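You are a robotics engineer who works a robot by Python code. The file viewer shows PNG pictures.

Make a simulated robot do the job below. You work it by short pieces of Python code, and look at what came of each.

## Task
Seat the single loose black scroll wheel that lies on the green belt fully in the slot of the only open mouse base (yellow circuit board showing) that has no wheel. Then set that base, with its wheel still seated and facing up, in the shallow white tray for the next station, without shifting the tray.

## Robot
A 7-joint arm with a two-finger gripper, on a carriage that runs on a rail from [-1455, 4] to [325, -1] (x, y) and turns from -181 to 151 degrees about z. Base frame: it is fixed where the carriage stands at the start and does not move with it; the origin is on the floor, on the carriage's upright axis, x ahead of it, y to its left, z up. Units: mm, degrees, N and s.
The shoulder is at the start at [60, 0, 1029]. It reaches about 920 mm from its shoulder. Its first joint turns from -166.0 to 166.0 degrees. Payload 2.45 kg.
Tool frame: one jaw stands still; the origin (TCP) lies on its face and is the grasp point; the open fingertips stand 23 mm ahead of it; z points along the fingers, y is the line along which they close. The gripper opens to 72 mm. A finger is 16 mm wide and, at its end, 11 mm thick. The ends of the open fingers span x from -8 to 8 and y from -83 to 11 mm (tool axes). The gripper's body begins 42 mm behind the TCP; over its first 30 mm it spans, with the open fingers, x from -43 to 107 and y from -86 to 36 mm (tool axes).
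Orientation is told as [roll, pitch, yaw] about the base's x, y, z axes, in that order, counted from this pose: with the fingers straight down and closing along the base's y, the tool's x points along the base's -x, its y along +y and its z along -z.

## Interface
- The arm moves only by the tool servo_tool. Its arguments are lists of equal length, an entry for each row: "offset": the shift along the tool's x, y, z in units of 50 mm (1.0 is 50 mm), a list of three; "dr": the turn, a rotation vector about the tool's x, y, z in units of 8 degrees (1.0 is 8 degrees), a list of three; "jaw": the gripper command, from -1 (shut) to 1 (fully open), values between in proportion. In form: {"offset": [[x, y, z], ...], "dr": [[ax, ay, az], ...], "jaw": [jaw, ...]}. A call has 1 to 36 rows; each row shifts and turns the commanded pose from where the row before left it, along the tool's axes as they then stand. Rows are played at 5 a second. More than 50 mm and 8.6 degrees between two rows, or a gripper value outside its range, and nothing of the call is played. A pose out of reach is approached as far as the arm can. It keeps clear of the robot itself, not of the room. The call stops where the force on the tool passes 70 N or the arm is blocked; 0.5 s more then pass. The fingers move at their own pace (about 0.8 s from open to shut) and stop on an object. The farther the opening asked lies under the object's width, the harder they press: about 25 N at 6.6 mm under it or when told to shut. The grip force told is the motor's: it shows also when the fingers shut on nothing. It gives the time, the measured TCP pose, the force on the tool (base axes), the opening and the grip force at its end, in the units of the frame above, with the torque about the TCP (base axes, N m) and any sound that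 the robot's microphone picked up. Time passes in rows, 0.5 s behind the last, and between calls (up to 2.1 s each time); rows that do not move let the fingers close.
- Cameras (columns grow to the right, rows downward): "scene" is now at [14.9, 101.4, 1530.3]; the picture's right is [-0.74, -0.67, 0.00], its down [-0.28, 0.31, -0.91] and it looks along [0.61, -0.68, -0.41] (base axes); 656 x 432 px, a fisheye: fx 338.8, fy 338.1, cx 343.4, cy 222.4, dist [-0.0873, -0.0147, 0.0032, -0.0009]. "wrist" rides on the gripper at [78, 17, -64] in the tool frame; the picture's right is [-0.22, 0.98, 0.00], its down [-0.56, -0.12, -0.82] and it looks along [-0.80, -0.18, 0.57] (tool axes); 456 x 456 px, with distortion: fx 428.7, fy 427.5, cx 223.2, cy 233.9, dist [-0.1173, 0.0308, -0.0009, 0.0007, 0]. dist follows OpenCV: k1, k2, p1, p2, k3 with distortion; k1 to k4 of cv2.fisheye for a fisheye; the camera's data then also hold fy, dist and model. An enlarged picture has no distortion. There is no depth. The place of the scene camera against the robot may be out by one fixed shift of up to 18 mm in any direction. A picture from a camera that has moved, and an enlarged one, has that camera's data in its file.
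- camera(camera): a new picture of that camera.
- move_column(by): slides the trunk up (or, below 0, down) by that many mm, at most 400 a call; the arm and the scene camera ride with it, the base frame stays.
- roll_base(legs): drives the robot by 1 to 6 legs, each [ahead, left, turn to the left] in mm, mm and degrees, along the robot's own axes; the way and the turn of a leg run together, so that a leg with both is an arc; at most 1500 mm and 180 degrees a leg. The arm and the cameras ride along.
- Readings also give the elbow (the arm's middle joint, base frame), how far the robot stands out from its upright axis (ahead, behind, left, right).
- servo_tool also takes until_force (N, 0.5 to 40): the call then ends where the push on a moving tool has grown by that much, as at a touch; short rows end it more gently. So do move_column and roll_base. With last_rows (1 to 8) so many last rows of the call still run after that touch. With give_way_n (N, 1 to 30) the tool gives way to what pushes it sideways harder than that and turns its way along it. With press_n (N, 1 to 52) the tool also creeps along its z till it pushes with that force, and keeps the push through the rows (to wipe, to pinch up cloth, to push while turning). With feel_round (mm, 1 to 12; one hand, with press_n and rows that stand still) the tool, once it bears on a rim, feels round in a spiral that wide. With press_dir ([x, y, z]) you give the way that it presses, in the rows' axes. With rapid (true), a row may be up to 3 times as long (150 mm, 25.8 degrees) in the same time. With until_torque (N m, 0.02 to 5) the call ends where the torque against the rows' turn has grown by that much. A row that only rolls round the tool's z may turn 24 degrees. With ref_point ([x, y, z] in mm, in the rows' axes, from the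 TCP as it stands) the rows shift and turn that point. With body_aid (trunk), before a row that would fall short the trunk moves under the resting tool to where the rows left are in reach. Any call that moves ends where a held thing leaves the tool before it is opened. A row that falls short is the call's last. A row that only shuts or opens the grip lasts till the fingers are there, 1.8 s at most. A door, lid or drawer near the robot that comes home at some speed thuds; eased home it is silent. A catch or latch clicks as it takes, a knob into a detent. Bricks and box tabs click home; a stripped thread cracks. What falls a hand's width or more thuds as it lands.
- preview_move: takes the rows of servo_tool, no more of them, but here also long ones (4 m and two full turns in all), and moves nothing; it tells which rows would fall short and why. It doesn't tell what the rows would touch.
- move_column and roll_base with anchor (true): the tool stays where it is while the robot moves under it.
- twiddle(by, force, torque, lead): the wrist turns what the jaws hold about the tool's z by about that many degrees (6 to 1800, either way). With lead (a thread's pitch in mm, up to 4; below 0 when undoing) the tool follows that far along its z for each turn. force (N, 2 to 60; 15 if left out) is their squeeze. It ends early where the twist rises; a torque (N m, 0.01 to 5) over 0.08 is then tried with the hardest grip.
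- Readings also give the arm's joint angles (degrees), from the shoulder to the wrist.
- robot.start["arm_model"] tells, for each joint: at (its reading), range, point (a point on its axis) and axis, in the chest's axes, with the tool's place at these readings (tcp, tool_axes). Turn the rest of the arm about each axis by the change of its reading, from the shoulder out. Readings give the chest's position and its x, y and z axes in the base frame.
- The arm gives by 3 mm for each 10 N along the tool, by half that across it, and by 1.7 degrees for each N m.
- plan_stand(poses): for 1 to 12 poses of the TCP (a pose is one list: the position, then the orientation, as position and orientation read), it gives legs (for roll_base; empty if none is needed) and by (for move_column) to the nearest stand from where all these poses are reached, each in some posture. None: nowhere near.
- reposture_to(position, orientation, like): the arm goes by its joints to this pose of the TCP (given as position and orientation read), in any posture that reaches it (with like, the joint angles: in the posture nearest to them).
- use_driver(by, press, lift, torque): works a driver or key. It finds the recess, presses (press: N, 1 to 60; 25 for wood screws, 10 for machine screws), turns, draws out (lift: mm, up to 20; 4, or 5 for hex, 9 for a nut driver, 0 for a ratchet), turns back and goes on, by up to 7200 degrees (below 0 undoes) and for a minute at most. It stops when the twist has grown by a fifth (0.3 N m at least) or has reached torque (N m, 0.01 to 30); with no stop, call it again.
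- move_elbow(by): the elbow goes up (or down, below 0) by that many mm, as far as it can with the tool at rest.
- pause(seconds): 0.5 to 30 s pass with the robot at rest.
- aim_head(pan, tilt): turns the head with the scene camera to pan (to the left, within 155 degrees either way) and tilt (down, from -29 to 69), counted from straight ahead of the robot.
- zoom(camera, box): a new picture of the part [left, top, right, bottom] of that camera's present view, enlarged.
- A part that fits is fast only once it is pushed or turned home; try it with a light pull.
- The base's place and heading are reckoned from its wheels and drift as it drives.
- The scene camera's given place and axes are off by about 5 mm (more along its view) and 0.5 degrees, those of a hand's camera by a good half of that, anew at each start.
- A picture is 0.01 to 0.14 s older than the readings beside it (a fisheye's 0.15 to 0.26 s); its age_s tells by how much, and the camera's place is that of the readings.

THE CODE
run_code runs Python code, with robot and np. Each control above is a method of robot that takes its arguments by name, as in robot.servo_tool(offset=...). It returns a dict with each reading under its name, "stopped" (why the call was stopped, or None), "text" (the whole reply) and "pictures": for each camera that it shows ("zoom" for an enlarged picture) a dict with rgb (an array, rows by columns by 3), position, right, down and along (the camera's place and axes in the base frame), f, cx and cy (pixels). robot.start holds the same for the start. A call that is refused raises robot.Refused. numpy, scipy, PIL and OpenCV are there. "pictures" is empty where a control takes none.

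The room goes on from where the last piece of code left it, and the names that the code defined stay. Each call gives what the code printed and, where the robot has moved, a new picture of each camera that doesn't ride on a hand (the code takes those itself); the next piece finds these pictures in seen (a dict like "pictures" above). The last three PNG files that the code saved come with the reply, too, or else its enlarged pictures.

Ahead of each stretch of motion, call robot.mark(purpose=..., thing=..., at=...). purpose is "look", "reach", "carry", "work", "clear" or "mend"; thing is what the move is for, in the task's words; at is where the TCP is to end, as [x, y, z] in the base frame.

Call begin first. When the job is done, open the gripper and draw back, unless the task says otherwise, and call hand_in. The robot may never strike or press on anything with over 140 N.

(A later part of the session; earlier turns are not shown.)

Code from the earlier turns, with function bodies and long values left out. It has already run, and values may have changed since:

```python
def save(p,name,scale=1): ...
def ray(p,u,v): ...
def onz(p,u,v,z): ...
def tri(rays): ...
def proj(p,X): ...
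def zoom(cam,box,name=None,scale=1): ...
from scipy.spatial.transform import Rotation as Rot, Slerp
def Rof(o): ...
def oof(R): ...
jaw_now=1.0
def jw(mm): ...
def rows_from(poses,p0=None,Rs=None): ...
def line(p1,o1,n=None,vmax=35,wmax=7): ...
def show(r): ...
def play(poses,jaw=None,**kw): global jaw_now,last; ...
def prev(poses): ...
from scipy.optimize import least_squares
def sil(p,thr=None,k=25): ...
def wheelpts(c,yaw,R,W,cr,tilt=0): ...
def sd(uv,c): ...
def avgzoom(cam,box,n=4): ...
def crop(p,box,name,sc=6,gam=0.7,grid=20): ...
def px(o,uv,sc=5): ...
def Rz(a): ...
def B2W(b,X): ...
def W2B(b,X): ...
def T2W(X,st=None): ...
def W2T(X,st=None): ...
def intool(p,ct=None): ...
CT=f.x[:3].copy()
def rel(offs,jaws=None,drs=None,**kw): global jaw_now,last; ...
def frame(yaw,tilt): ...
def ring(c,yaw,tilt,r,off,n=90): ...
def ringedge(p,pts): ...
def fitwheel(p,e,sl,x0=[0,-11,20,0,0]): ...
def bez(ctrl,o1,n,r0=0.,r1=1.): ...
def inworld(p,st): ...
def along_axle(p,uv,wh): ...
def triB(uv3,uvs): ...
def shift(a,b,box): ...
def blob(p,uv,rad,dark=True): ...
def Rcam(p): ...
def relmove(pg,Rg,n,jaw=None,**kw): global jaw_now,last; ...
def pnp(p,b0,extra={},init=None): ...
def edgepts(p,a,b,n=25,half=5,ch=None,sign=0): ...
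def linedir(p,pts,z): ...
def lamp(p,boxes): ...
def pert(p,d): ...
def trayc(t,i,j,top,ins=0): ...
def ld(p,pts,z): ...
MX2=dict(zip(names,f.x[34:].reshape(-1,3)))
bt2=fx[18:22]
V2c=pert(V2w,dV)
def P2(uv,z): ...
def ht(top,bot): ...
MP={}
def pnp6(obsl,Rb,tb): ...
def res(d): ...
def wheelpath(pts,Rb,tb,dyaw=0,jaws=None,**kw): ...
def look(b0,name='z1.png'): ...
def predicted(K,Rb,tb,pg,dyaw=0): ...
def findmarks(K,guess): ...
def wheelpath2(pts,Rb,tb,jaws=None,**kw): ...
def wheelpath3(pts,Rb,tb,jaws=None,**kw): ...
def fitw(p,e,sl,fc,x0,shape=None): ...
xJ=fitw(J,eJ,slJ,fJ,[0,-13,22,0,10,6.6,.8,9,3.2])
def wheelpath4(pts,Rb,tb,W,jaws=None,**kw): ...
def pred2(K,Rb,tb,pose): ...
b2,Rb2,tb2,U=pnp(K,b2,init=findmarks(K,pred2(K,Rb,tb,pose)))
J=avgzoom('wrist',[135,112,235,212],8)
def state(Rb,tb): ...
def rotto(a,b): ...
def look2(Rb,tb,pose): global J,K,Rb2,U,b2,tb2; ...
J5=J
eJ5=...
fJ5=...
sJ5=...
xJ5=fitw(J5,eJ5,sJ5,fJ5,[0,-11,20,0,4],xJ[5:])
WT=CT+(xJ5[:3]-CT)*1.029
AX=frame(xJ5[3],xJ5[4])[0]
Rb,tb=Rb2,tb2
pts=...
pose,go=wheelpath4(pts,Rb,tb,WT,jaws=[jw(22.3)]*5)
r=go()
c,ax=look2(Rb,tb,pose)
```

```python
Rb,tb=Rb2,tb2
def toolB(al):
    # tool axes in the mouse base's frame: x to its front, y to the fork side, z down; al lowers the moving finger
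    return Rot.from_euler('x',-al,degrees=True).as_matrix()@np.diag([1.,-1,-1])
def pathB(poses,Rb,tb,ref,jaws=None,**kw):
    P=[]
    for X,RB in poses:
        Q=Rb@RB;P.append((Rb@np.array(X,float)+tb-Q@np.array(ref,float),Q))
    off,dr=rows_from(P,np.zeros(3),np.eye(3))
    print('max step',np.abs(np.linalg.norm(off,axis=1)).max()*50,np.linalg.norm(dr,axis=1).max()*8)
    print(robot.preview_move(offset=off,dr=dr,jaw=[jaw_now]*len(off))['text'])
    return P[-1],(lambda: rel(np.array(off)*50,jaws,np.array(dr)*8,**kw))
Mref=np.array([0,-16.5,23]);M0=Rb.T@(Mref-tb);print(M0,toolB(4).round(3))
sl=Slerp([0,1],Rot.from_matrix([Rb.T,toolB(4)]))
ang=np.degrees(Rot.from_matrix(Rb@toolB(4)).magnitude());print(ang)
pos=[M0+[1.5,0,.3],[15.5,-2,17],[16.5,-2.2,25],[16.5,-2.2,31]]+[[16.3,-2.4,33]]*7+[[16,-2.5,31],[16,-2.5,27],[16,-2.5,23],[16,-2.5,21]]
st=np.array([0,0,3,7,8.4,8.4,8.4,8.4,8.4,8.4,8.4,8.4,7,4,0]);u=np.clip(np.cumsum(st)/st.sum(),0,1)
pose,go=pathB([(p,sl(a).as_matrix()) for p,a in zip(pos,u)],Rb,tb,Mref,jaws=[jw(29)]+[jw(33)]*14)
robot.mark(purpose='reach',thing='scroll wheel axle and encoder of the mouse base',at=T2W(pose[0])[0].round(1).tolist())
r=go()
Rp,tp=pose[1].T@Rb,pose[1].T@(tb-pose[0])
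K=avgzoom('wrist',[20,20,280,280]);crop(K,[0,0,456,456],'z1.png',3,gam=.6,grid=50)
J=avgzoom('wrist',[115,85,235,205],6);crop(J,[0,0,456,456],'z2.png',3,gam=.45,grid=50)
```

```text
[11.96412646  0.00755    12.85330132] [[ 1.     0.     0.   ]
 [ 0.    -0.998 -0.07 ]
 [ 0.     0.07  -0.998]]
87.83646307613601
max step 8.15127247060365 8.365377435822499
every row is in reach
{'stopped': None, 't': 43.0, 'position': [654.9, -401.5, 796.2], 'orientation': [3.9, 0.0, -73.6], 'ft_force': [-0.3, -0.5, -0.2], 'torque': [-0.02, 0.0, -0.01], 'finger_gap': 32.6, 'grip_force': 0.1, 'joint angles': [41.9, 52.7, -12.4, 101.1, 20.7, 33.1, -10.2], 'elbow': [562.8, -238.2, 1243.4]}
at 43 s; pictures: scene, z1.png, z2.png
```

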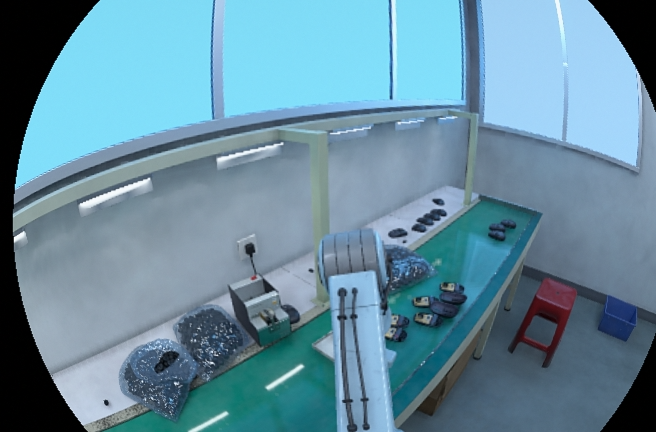

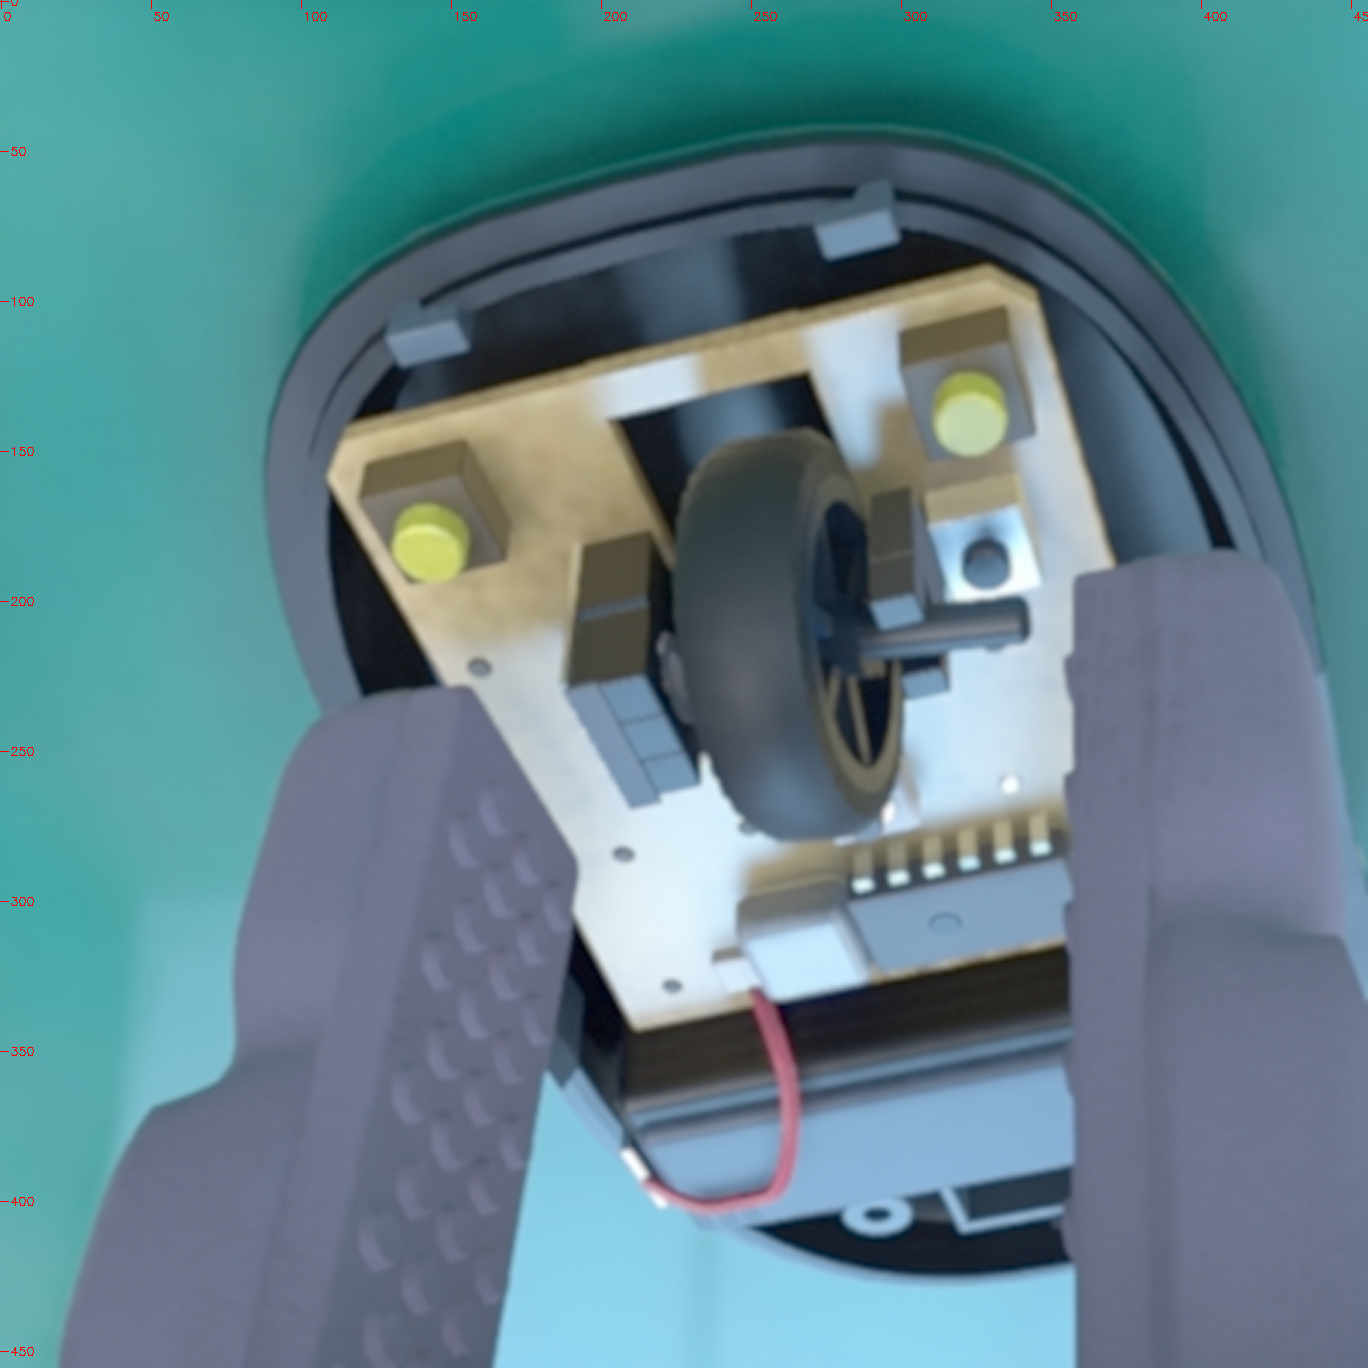

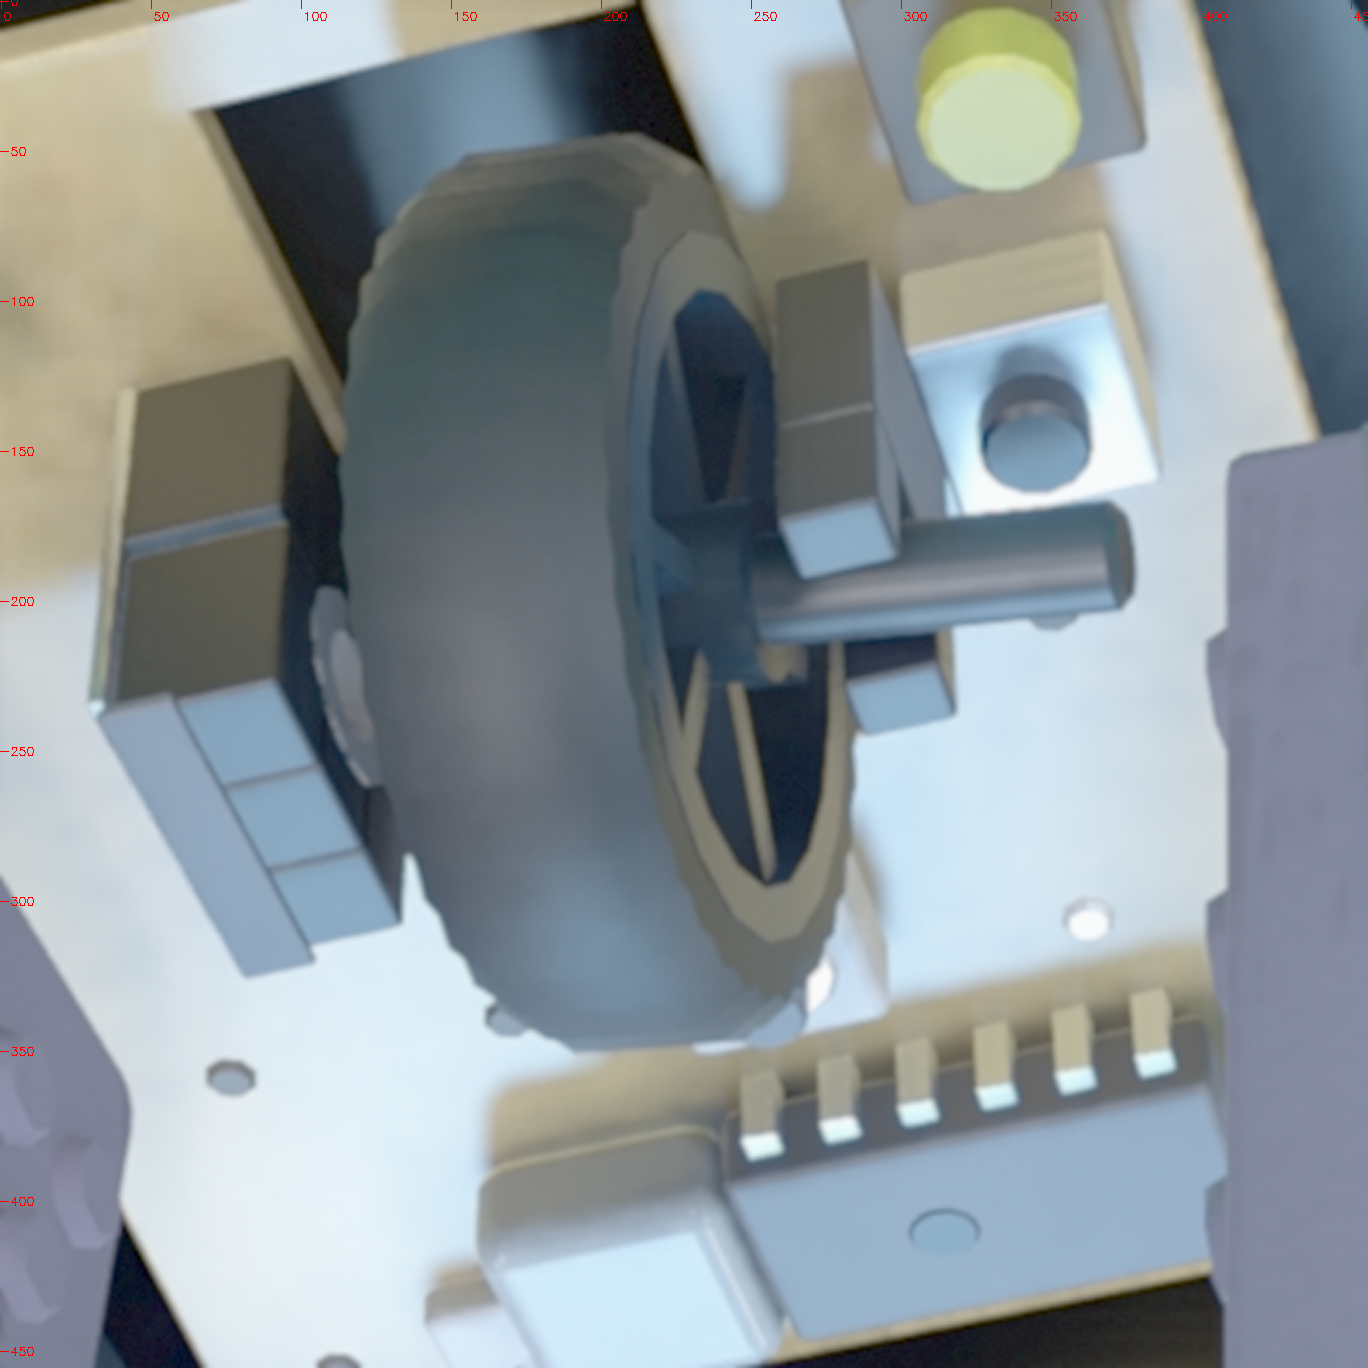

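```python
KF,JF=K,J
oJ={n:px((0,0),uv,3) for n,uv in dict(sfL=(193,111),ysR=(1000,128),h2=(231,1078),chip=(944,1233),etf=(89,707),ebf=(119,391),sif=(277,679),sir=(402,922),ftfi=(779,515),ftfo=(876,497),ftri=(863,735),ftro=(956,714),fbf=(776,281)).items()}
oK={n:px((0,0),uv,3) for n,uv in dict(h1=(479,667),h2=(624,854),h4=(672,986),ysL=(429,550),sfR=(809,371)).items()}
MP.update(ysR=MX2['ysR'],ftfi=np.array([21,-7.83,17.28]),ftfo=np.array([21,-10.28,17.28]),ftri=np.array([13.57,-7.84,17.28]),ftro=np.array([13.54,-10.32,17.28]))
RF,tF=pnp6([(JF,oJ,1),(KF,oK,1.5)],Rp,tp)
def rayB(p,uv,R,t,sc=3):
    o,d=ray(intool(p),*px((0,0),uv,sc));return R.T@(o-t),R.T@d
def rayV(uv):
    o,d=ray(V2c,*px((0,0),uv,3));return W2B(bt2,o)[0],d@Rz(bt2[2])
for n,a,b in [('sif',(277,679),(812,665)),('sir',(402,922),(414,753)),('sk2',(320,767),(679,696)),('sk1',(361,849),(546,724)),('ftfi',(779,515),(898,1100)),('ftro',(956,714),(617,1248)),('midbtn',(1037,450),(797,1200)),('sfL',(193,111),(1155,305))]:
    X,e=tri([rayB(JF,a,RF,tF),rayV(b)]);print(n,X.round(2),round(e[0],2))
def onB(r,i,v): o,d=r;return (o+d*(v-o[i])/d[i]).round(2)
for y in (4.7,4.9): print([onB(rayB(JF,uv,RF,tF),1,y) for uv in [(328,586),(310,625),(335,725),(368,787),(340,630),(328,660),(362,742)]])
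print('lower block',onB(rayB(JF,(283,505),RF,tF),0,22.2),'fork floor',onB(rayB(JF,(875,403),RF,tF),0,21))
print('axle end',onB(rayB(JF,(1119,556),RF,tF),0,17.1),'hub',onB(rayB(JF,(765,590),RF,tF),0,17.1))
print('fixed tip',RF.T@(np.array([0,0,23])-tF),'moving tip',RF.T@(np.array([0,-32.6,23])-tF))
E=avgzoom('wrist',[110,105,186,181],10);crop(E,[120,120,300,340],'z1.png',6,gam=.45,grid=20)
```

```text
6dof [ 0.23  0.33 -0.49 -0.33  0.03  0.02] 0.95 wheel in base [14.81 -7.58 23.55] [ 1.    -0.     0.001]
sif [21.66  4.99 19.73] 0.08
sir [12.72  4.99 19.7 ] 0.08
sk2 [18.68  5.01 19.84] 0.05
sk1 [15.7   5.04 19.84] 0.02
ftfi [20.97 -7.89 17.09] 0.05
ftro [ 13.51 -10.37  17.14] 0.03
midbtn [ 17.22 -13.68  12.05] 0.03
sfL [29.7   4.63  7.8 ] 0.03
[array([19.61,  4.7 , 14.23]), array([20.51,  4.7 , 16.7 ]), array([18.58,  4.7 , 18.35]), array([16.29,  4.7 , 18.28]), array([18.69,  4.7 , 14.9 ]), array([19.29,  4.7 , 16.68]), array([16.85,  4.7 , 17.18])]
[array([19.18,  4.9 , 13.69]), array([20.08,  4.9 , 16.17]), array([18.14,  4.9 , 17.83]), array([15.83,  4.9 , 17.75]), array([18.25,  4.9 , 14.36]), array([18.85,  4.9 , 16.15]), array([16.39,  4.9 , 16.65])]
lower block [22.2   4.91 13.97] fork floor [ 21.   -10.38  13.64]
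axle end [ 17.1  -15.62  16.68] hub [17.1  -6.28 15.04]
fixed tip [ 15.76159022 -18.79400775  21.55248253] moving tip [15.77251101 13.73758386 19.4607313 ]
at 43 s; pictures: z1.png
```

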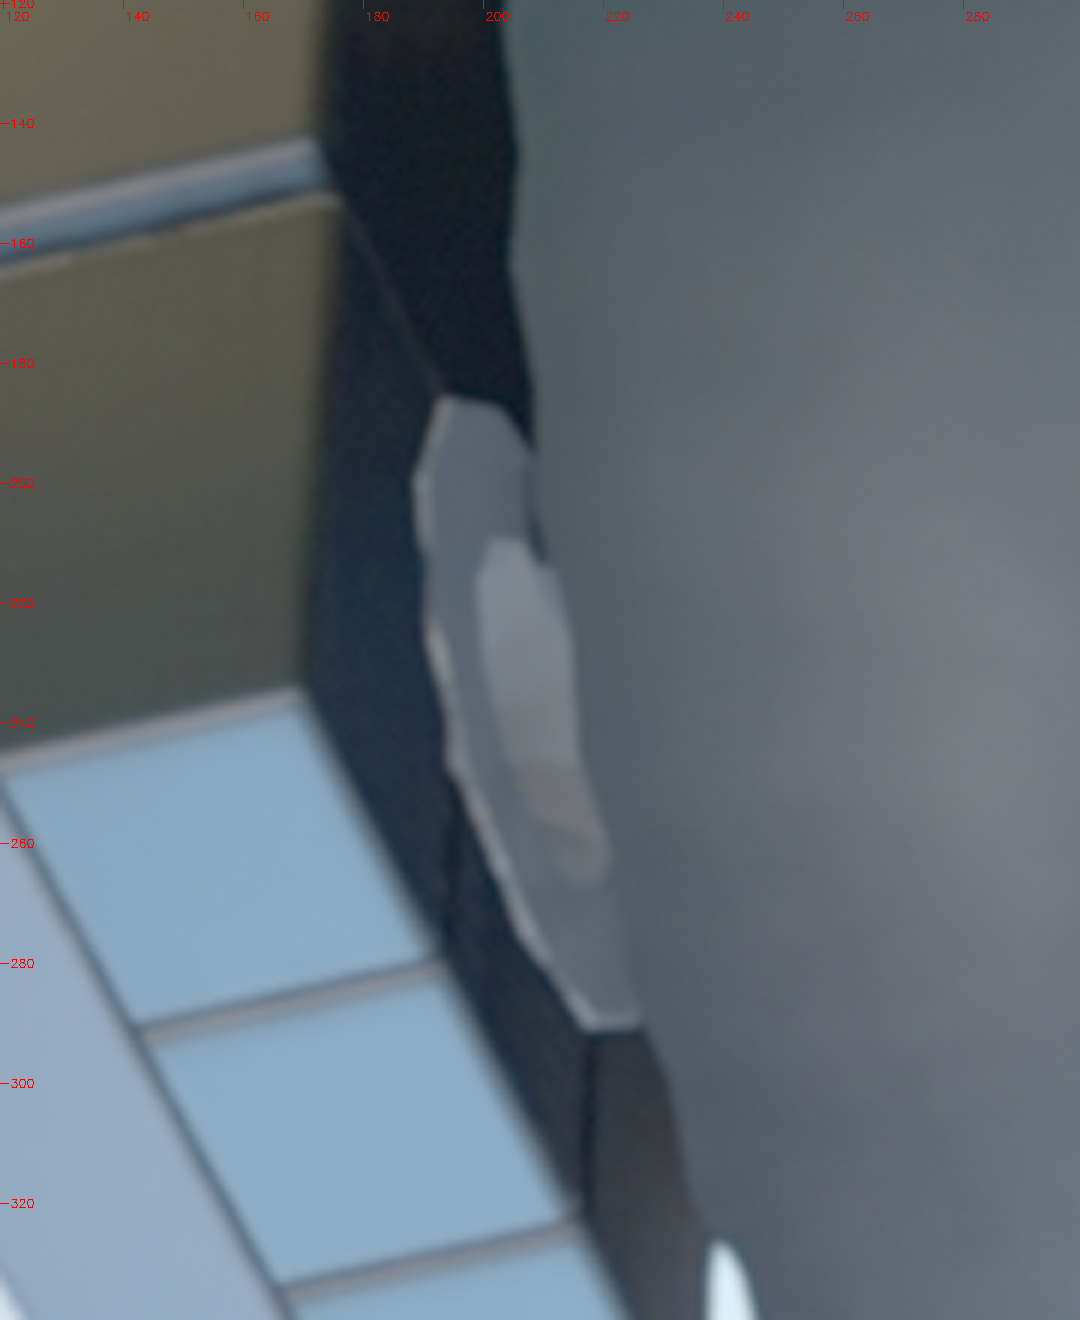

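```python
def rayE(uv):
    o,d=ray(intool(E),*px((120,120),uv,6));return RF.T@(o-tF),RF.T@d
print('cheek top',onB(rayE((302,690)),0,21.7),'cheek bottom',onB(rayE((338,196)),0,21.7),'block',onB(rayE((318,140)),0,22.2))
print('seams',onB(rayE((443,955)),0,18.69),onB(rayE((582,1228)),0,15.69),onB(rayE((459,810)),0,18.69),onB(rayE((590,1040)),0,15.69))
outer=np.array([px((120,120),uv,6) for uv in [(452,397),(503,405),(427,485),(436,630),(459,765),(530,930),(598,1025),(643,1022)]])
inner=np.array([px((120,120),uv,6) for uv in [(490,540),(525,542),(477,580),(483,680),(512,770),(545,835),(575,880),(605,882)]])
g=least_squares(lambda x:np.r_[sd(proj(intool(E),ring([17.19,x[0],x[1]],90,0,x[2],0)@RF.T+tF),outer),sd(proj(intool(E),ring([17.19,x[0],x[1]],90,0,x[3],0)@RF.T+tF),inner)],[4.8,15.3,2.8,1.6]);print(g.x,g.fun.round(1))
print('fork',[onB(rayB(JF,uv,RF,tF),0,20.98) for uv in [(776,281),(868,259),(781,426),(873,405),(779,515),(876,497)]])
print('enc bottom',onB(rayB(JF,(289,358),RF,tF),0,22.2))
```

```text
cheek top [21.7   4.96 19.9 ] cheek bottom [21.7   5.   14.04] block [22.2   4.97 13.94]
seams [18.69  4.98 19.79] [15.69  4.95 19.92] [18.69  4.93 18.11] [15.69  4.99 17.71]
[ 4.89834443 15.36431098  2.6733332   1.48929203] [-0.4  0.  -0.2  0.1  1.2 -0.2  0.1  0.2 -0.   0.1  0.5  0.9 -0.1 -1.
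 -0.7  0.4]
fork [array([20.98, -7.81,  7.89]), array([ 20.98, -10.3 ,   7.85]), array([20.98, -7.91, 13.69]), array([ 20.98, -10.33,  13.67]), array([20.98, -7.84, 17.05]), array([ 20.98, -10.34,  17.18])]
enc bottom [22.2   5.08  8.12]
at 43 s; pictures: none, as the robot has not moved
```

```python
MP.update(sif=np.array([21.68,4.98,19.8]),sir=np.array([12.7,4.98,19.8]))
for n in ('ftfi','ftfo','ftri','ftro'): MP[n][2]=17.15
RF,tF=pnp6([(JF,oJ,1),(KF,oK,1.5)],RF,tF)
TIP=np.array([0,0,23.]);T0=RF.T@(TIP-tF);print(T0)
pos=[(16,-18.3,19),(16,-17.4,16.3),(16,-16.4,15.3),(16,-15.9,15.3),(16,-15.9,15.3),(16,-15.9,15.3)]
pose,go=pathB([(p,RF.T) for p in pos],RF,tF,TIP,jaws=[jw(x) for x in (33,33,33,27.2,27.2,24.0)])
robot.mark(purpose='reach',thing='scroll wheel axle and encoder of the mouse base',at=T2W(pose[0])[0].round(1).tolist())
r=go();print(r['text'])
Rp,tp=pose[1].T@RF,pose[1].T@(tF-pose[0])
K=avgzoom('wrist',[20,20,280,280])
J=avgzoom('wrist',[115,85,245,215],6);crop(J,[0,0,456,456],'z2.png',3,gam=.45,grid=50)
```

```text
6dof [-0.17 -0.06  0.15 -0.02  0.09 -0.07] 0.69 wheel in base [14.95 -7.62 23.73] [1.    0.001 0.002]
[ 15.91637347 -18.82967174  21.72845365]
max step 2.846559441121308 7.133145365389957e-14
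every row is in reach
{'stopped': None, 't': 44.9, 'position': [651.3, -403.8, 790.9], 'orientation': [3.9, 0.0, -73.5], 'ft_force': [-0.2, 0.1, -0.7], 'torque': [-0.01, -0.03, 0.01], 'finger_gap': 24.9, 'grip_force': 2.7, 'joint angles': [42.6, 53.3, -12.0, 101.1, 21.0, 32.3, -10.7], 'elbow': [561.2, -240.1, 1242.6]}
t: 44.9
position: [651.3, -403.8, 790.9]
orientation: [3.9, 0.0, -73.5]
ft_force: [-0.2, 0.1, -0.7]
mean force: [-0.46, 0.0, 0.38]
torque: [-0.01, -0.03, 0.01]
finger_gap: 24.9
grip_force: 2.7
joint angles: [42.6, 53.3, -12.0, 101.1, 21.0, 32.3, -10.7]
elbow: [561.2, -240.1, 1242.6]
joints allow a turn about the tool's z of: [230.0, -230.0]
trunk travel left (down, up): [-512.0, 78.0]
robot x, y, heading: [249.0, 0.9, -0.3]
stands out: [443.0, 1916.0, 219.0, 464.0]
chest position: [250.4, -0.4, 1029.3]
chest axes: [[1.0, -0.0015, 0.0], [0.0015, 1.0, 0.0], [0.0, 0.0, 1.0]]
head pan, tilt: [-48.0, 24.4]
at 45 s; pictures: scene, z2.png
```

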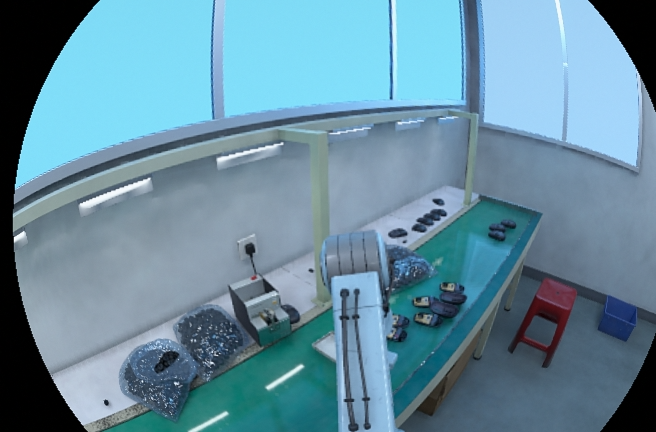

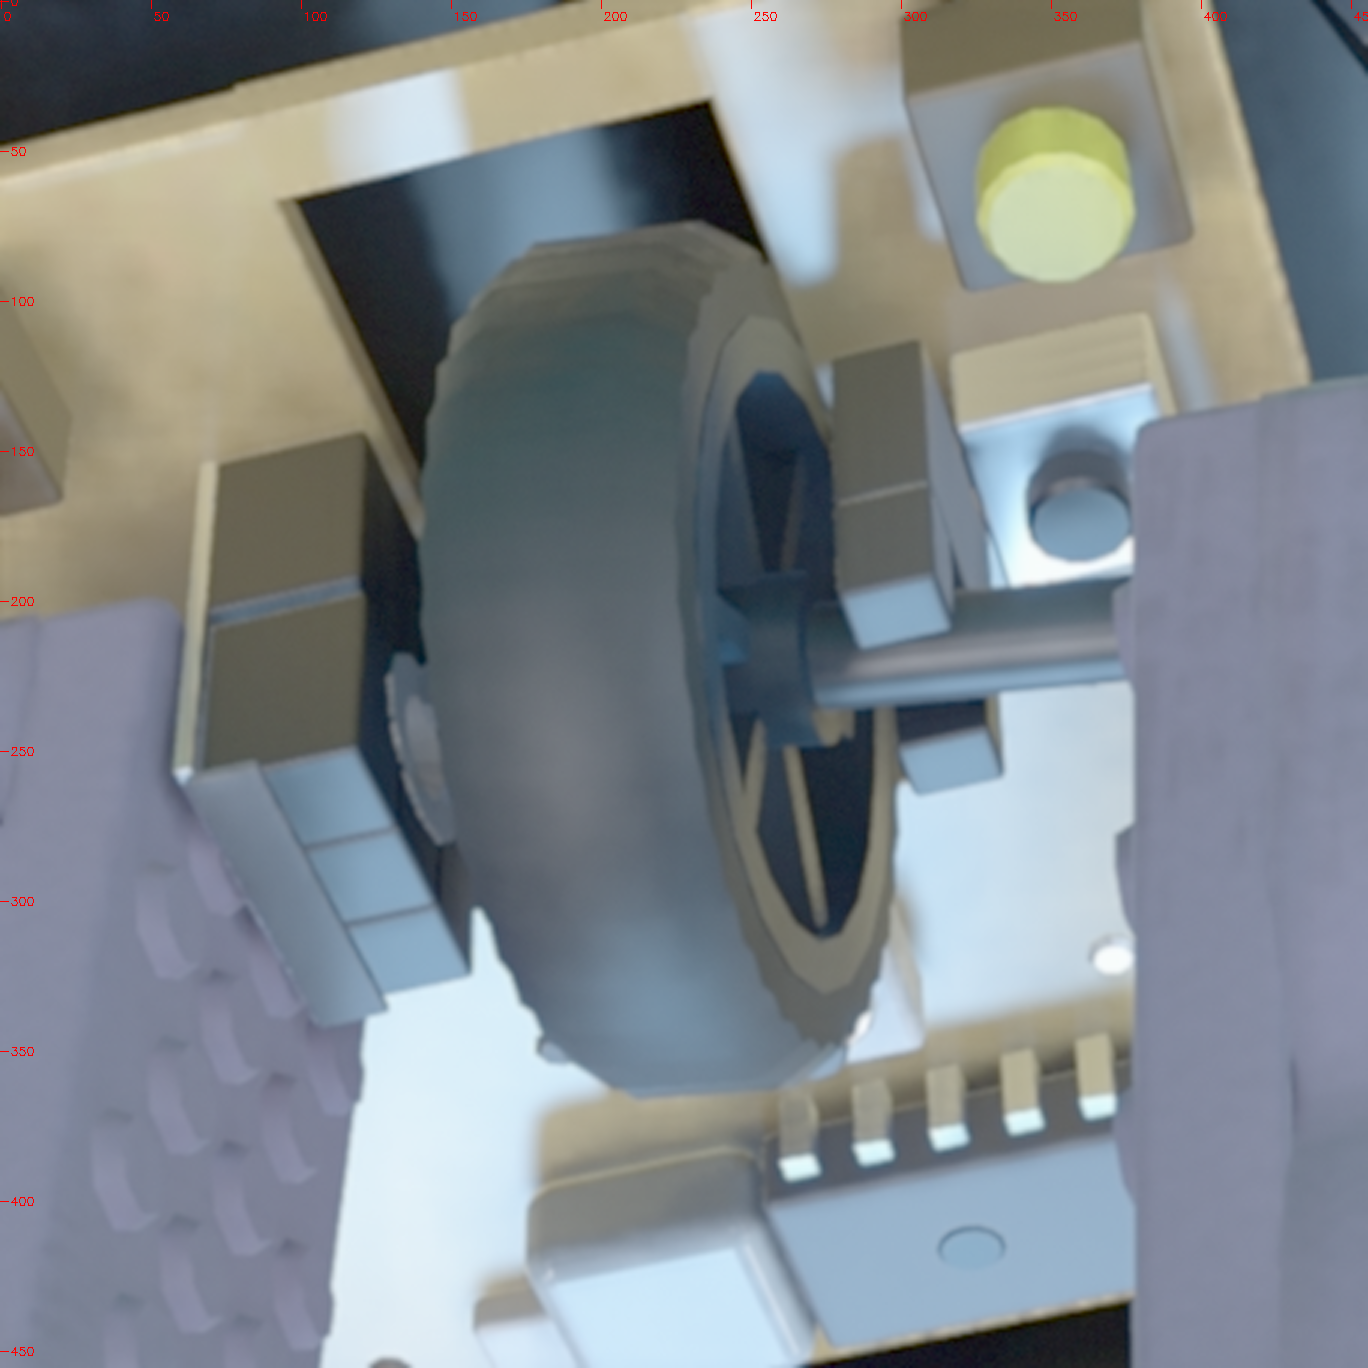

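```python
JP=J
oJ={n:px((0,0),uv,3) for n,uv in dict(sfL=(279,203),sfR=(711,100),ysR=(1056,222),chip=(971,1248),etf=(172,772),ebf=(201,463),sif=(358,746),sir=(472,973),ftfi=(838,594),ftfo=(930,576),ftri=(918,795),ftro=(1003,775),fbf=(832,362)).items()}
RP,tP=pnp6([(JP,oJ,1)],Rp,tp);T0=RP.T@(TIP-tP);print('tip',T0,'axle',onB(rayB(JP,(1110,633),RP,tP),0,17.1),onB(rayB(JP,(815,657),RP,tP),0,17.1))
d=RP@np.array([0,0,-1.])
robot.mark(purpose='work',thing='scroll wheel into the encoder socket of the mouse base',at=T2W(d*2.5)[0].round(1).tolist())
r=rel([d*.6,d*.7,d*.7,d*.5,d*0,d*0]);print(r['text'])
J=avgzoom('wrist',[115,85,245,215],6);crop(J,[0,0,456,456],'z2.png',3,gam=.45,grid=50)
```

```text
6dof [ 0.55  0.52  0.58 -0.49 -0.23  0.12] 0.65 wheel in base [14.56 -4.32 17.76] [ 1.    -0.001 -0.002]
tip [ 15.49519506 -15.52155624  15.66600448] axle [ 17.1 -14.2  16.4] [17.1  -6.09 14.96]
{'stopped': None, 't': 46.2, 'position': [653.1, -403.2, 789.4], 'orientation': [3.8, 0.0, -73.5], 'ft_force': [-1.5, 0.3, 2.2], 'torque': [-0.04, 0.09, -0.01], 'finger_gap': 24.9, 'grip_force': 3.8, 'joint angles': [42.4, 53.5, -12.0, 101.1, 21.1, 32.0, -10.5], 'elbow': [561.9, -246.3, 1239.7]}
t: 46.2
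position: [653.1, -403.2, 789.4]
orientation: [3.8, 0.0, -73.5]
ft_force: [-1.5, 0.3, 2.2]
mean force: [-0.48, -0.37, 2.8]
torque: [-0.04, 0.09, -0.01]
finger_gap: 24.9
grip_force: 3.8
joint angles: [42.4, 53.5, -12.0, 101.1, 21.1, 32.0, -10.5]
elbow: [561.9, -246.3, 1239.7]
joints allow a turn about the tool's z of: [230.0, -230.0]
trunk travel left (down, up): [-512.0, 78.0]
robot x, y, heading: [249.0, 0.9, -0.3]
stands out: [444.0, 1916.0, 219.0, 463.0]
chest position: [250.2, -0.4, 1029.3]
chest axes: [[1.0, -0.0016, 0.0002], [0.0016, 1.0, 0.0], [-0.0002, 0.0, 1.0]]
head pan, tilt: [-48.0, 24.4]
at 46 s; pictures: scene, z2.png
```

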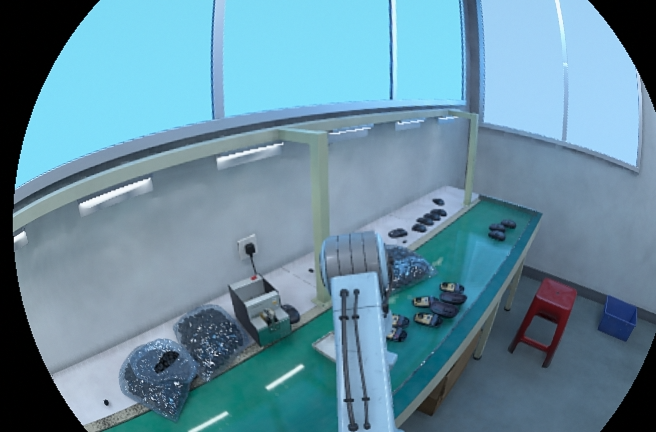

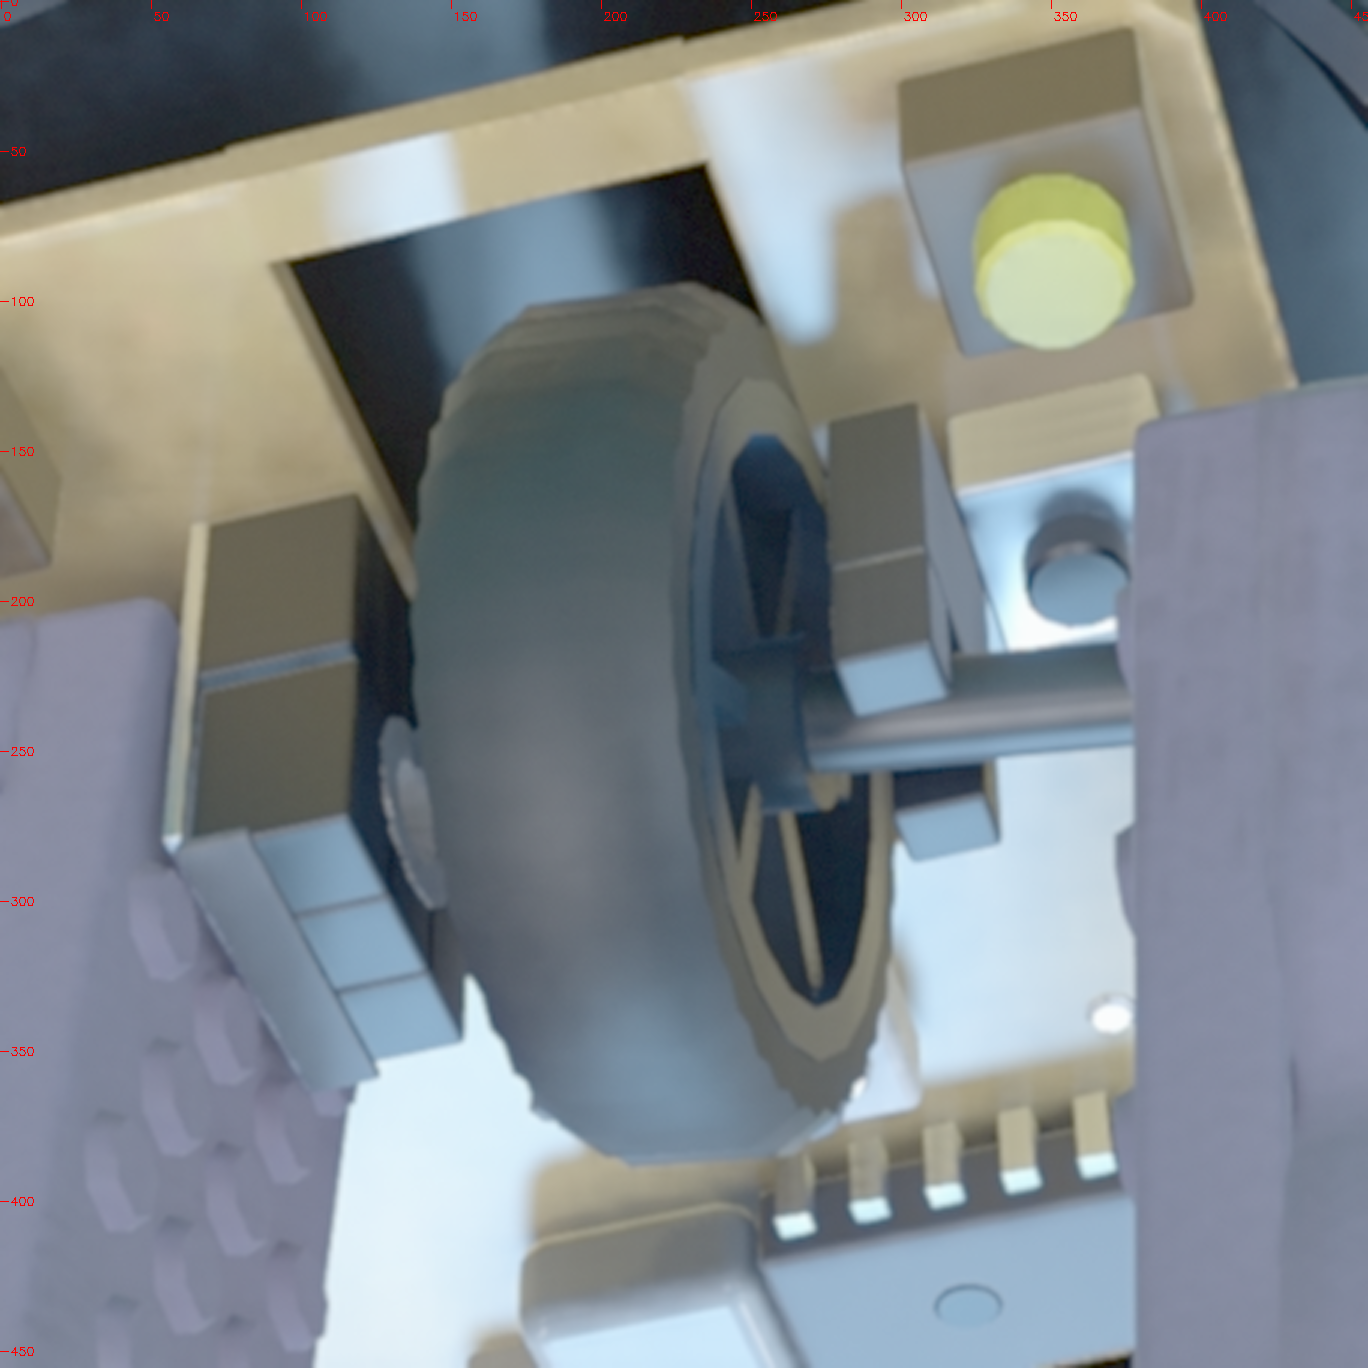

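```python
JQ=J
oJ={n:px((0,0),uv,3) for n,uv in dict(sfL=(270,265),sfR=(707,163),ysR=(1054,289),chip=(968,1307),etf=(163,843),ebf=(191,525),sif=(348,815),sir=(464,1039),ftfi=(835,661),ftfo=(927,643),ftri=(915,861),ftro=(1000,841),fbf=(828,424)).items()}
RP,tP=pnp6([(JQ,oJ,1)],RP,tP);T0=RP.T@(TIP-tP);print('tip',T0,'axle',onB(rayB(JQ,(1110,694),RP,tP),0,17.1),onB(rayB(JQ,(810,720),RP,tP),0,17.1))
SH=xJ[5:]*1.027;RW=11.55*1.027
def fitB(p,R,t,sl_,rg,x0,axl=None):
    sl_=np.array(sl_)/3-.5;rg=np.array(rg)/3-.5
    def res(x):
        r_=[sd(proj(intool(p),wheelpts(x[:3],x[3],RW,SH[0],SH[1],x[4])@R.T+t),sl_)]
        if len(rg): r_.append(sd(proj(intool(p),ring(x[:3],x[3],x[4],SH[2],-SH[3])@R.T+t),rg))
        if axl is not None: r_.append(sd(proj(intool(p),np.r_[ring(x[:3],x[3],x[4],1.5,-13.0),ring(x[:3],x[3],x[4],1.5,0)]@R.T+t),np.array(axl)/3-.5))
        return np.concatenate(r_)
    g=least_squares(res,x0,loss='soft_l1');x=g.x;a=frame(x[3],x[4])[0];print(x.round(2),np.abs(g.fun).mean().round(2),'hex',(x[:3]+7.25*a).round(2),'fork',(x[:3]+a*(-7.85-x[1])/a[1]).round(2));return x
xq=fitB(JQ,RP,tP,[(530,305),(695,282),(755,313),(445,390),(418,500),(412,620),(432,820),(500,1045),(630,1165),(770,1160),(880,975),(893,860)],[(745,378),(778,385),(715,410),(697,520),(700,700),(725,870),(785,1025),(820,1060),(860,1040),(880,950)],[17,-2.4,14.3,90,-9],[(960,655),(1100,644),(820,771),(1120,746)])
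aw=frame(xq[3],xq[4])[0];RBg=Rot.from_euler('z',xq[3]-90,degrees=True).as_matrix()@toolB(-xq[4])
tipg=xq[:3]+RBg@np.array([-14.2,3.35+.6,.8]);print(tipg)
sl=Slerp([0,1],Rot.from_matrix([RP.T,RBg]))
pos=[T0+[0,-1,.2],(13,-17,14.5),(8.5,-16.5,14.6),(4.5,-15,14.5),tipg+[0,-5,.2],tipg+[0,-2,0],tipg+[0,-.5,0],tipg]
pose,go=pathB([(p,sl(a).as_matrix()) for p,a in zip(pos,(0,.15,.4,.65,.9,1,1,1))],RP,tP,TIP,jaws=[jw(x) for x in (30,30,30,30,25.5,22,18.5,18.5)])
```

```text
6dof [-0.2  -0.1  -2.27  0.03  0.01 -0.07] 0.75 wheel in base [14.76 -4.52 15.51] [ 1.    -0.    -0.001]
tip [ 15.70922344 -15.71929952  13.41371496] axle [ 17.1  -14.24  16.21] [17.1  -6.06 14.86]
[17.79 -2.46 15.02 88.31 -6.92] 0.94 hex [18.01  4.73 14.15] fork [17.63 -7.85 15.68]
[ 3.48034831 -6.05908282 14.7068308 ]
max step 4.576359942728643 1.0230462470417552
every row is in reach
at 46 s; pictures: scene
```

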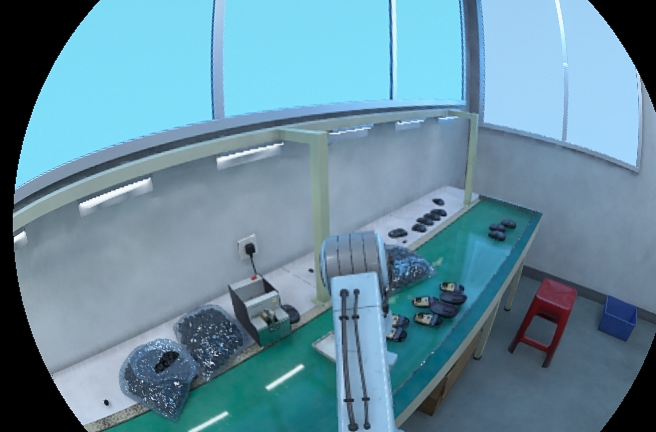

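```python
RBg=toolB(8.3);cw_=np.array([17.15,-2.4,14.35])
tipg=cw_+RBg@np.array([-14.2,3.35+.6,.6]);print(tipg)
sl=Slerp([0,1],Rot.from_matrix([RP.T,RBg]))
pos=[T0+[0,-1,.2],(13,-17,14.5),(8.5,-16.5,14.6),(4.5,-15,14.5),tipg+[0,-5,.2],tipg+[0,-2,0],tipg+[0,-.5,0],tipg]
pose,go=pathB([(p,sl(a).as_matrix()) for p,a in zip(pos,(0,.15,.4,.65,.9,1,1,1))],RP,tP,TIP,jaws=[jw(x) for x in (30,30,30,30,30,26,22.5,19)])
robot.mark(purpose='mend',thing='scroll wheel that leans in the slot',at=T2W(pose[0])[0].round(1).tolist())
r=go()
Rp,tp=pose[1].T@RP,pose[1].T@(tP-pose[0])
J=avgzoom('wrist',[125,55,275,205],6);crop(J,[0,0,456,456],'z2.png',3,gam=.45,grid=50)
```

```text
[ 2.95       -6.39524059 14.32649152]
max step 4.621959341279327 1.2761015629618004
every row is in reach
{'stopped': None, 't': 48.2, 'position': [644.1, -418.2, 788.7], 'orientation': [9.0, 0.2, -73.3], 'ft_force': [0.2, -0.4, 0.1], 'torque': [0.02, -0.01, -0.02], 'finger_gap': 19.4, 'grip_force': 0.0, 'joint angles': [49.7, 53.3, -6.2, 100.6, 23.4, 30.9, -16.1], 'elbow': [530.7, -266.7, 1239.9]}
at 48 s; pictures: scene, z2.png
```

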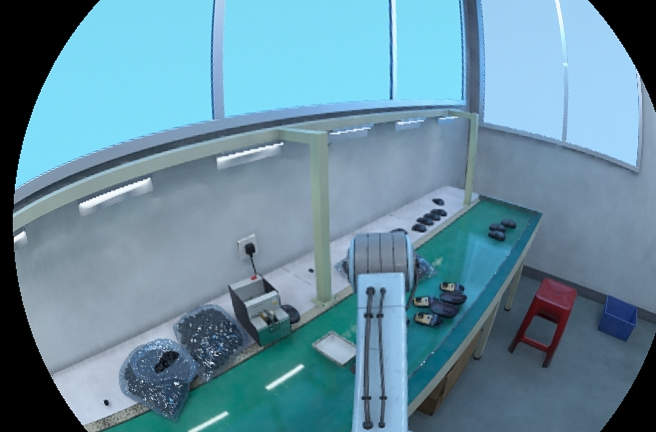

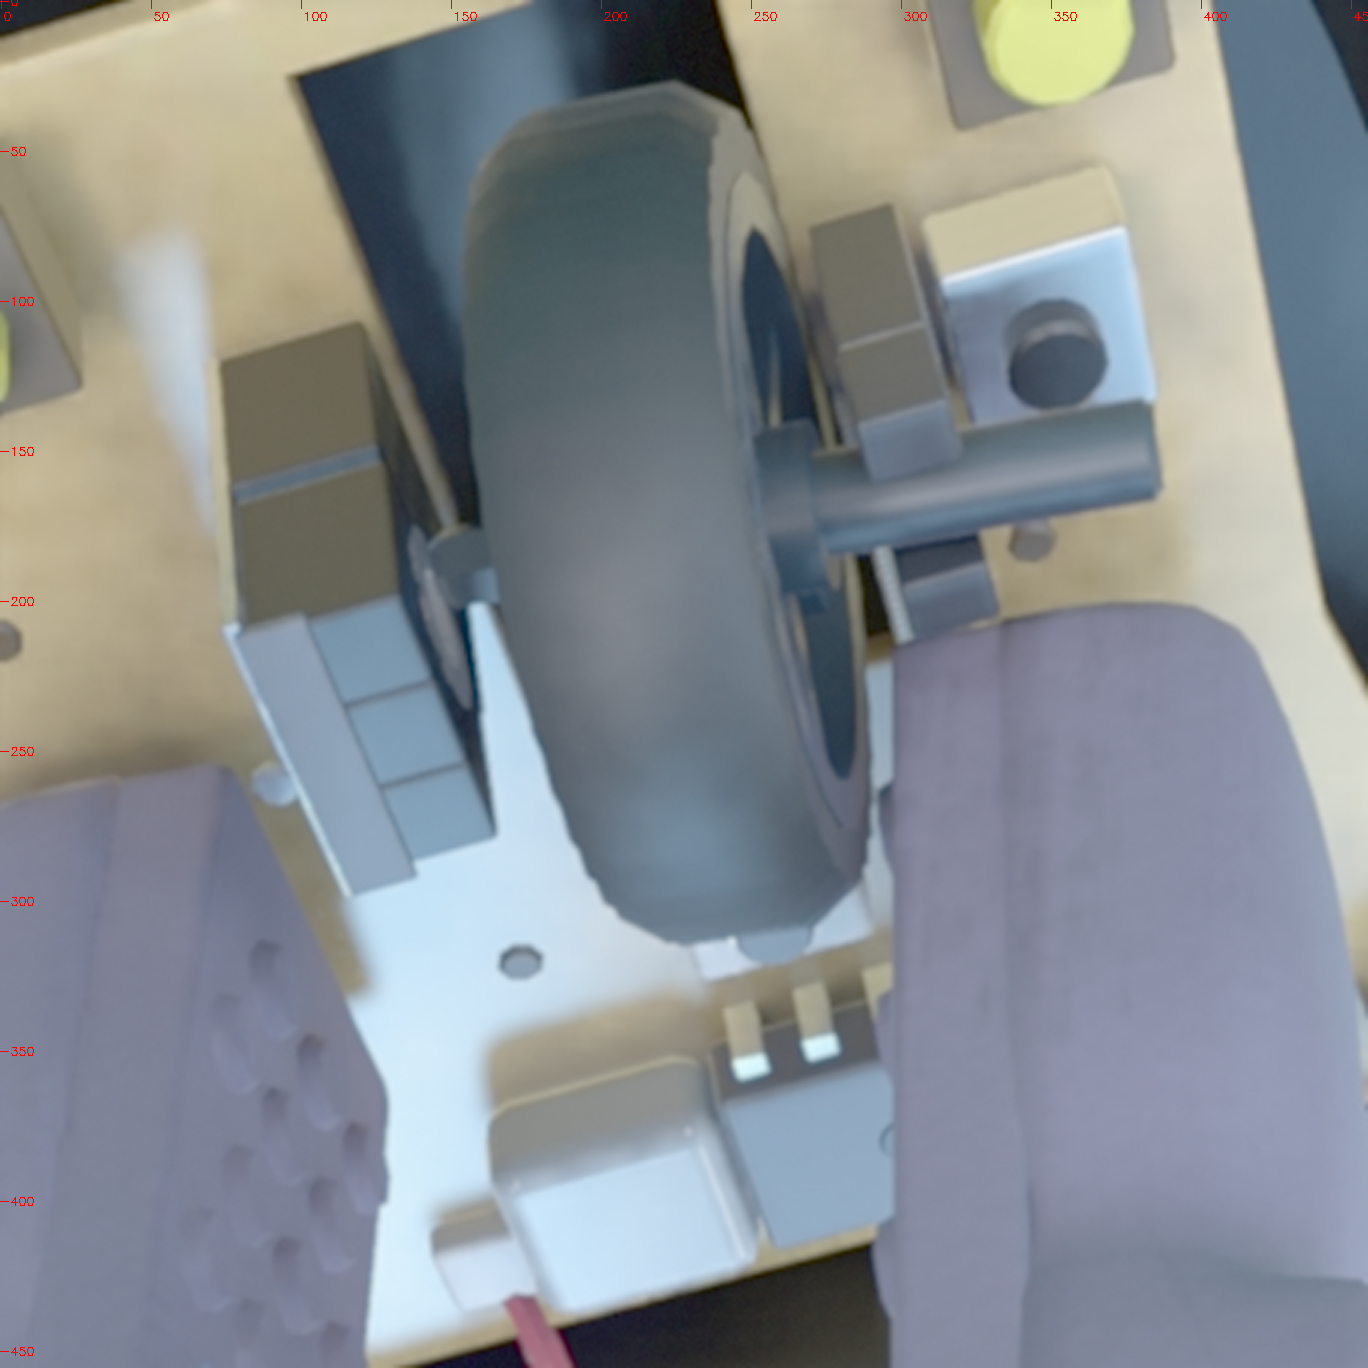

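```python
JS=J
oS={n:px((0,0),uv,3) for n,uv in dict(sfL=(285,77),h3=(520,962),w1=(274,783),etf=(222,628),ebf=(210,362),sif=(397,596),sir=(497,835),ftfi=(856,422),ftfo=(944,397),fbf=(810,229)).items()}
RS,tS=pnp6([(JS,oS,1)],Rp,tp)
def fing(R,t,gap): print('fixed',(R.T@(np.array([8,0,23])-t)).round(2),'moving',(R.T@(np.array([8,-gap,23])-t)).round(2),'tilt',Rot.from_matrix(R.T@np.diag([1.,-1,-1])).as_euler('xyz',degrees=True).round(2))
fing(RS,tS,19.4)
print('hex',onB(rayB(JS,(440,572),RS,tS),0,17.15),'axle end',onB(rayB(JS,(1152,449),RS,tS),0,17.15),'hub',onB(rayB(JS,(820,503),RS,tS),0,17.15))
for a,b in (((1152,449),(1122,556)),):
    print(tri([rayB(JS,a,RS,tS),rayB(JF,b,RF,tF)]))
```

```text
6dof [-0.36 -0.15 -0.4   0.47  0.16 -0.51] 0.61 wheel in base [ 2.3   4.85 15.01] [1.    0.009 0.003]
fixed [11.36 -6.41 14.05] moving [11.19 12.75 11.08] tilt [-8.77 -0.16  0.51]
hex [17.15  4.82 13.31] axle end [ 17.15 -15.55  16.58] hub [17.15 -6.25 14.93]
(array([ 11.26516802, -15.32089394,   9.35048674]), [np.float64(0.7897729860585054), np.float64(0.7972516696313675)])
at 48 s; pictures: none, as the robot has not moved
```

```python
robot.mark(purpose='mend',thing='scroll wheel that leans in the slot',at=T2W([-.2,-.4,-.2])[0].round(1).tolist())
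r=rel([[-.2,-.4,-.2],[0,0,0],[0,0,0],[0,0,0]],[jw(13.5),jw(9.5),jw(5.8),jw(1.8)])
J=avgzoom('wrist',[125,55,275,205],6);crop(J,[0,0,456,456],'z2.png',3,gam=.45,grid=50)
```

```text
{'stopped': None, 't': 49.7, 'position': [644.5, -417.9, 788.3], 'orientation': [8.9, 0.1, -73.3], 'ft_force': [0.1, -0.8, 0.4], 'torque': [-0.02, 0.03, -0.03], 'finger_gap': 6.5, 'grip_force': 22.5, 'joint angles': [49.8, 53.3, -6.3, 100.6, 23.4, 30.9, -16.2], 'elbow': [531.8, -269.4, 1241.0]}
at 50 s; pictures: scene, z2.png
```

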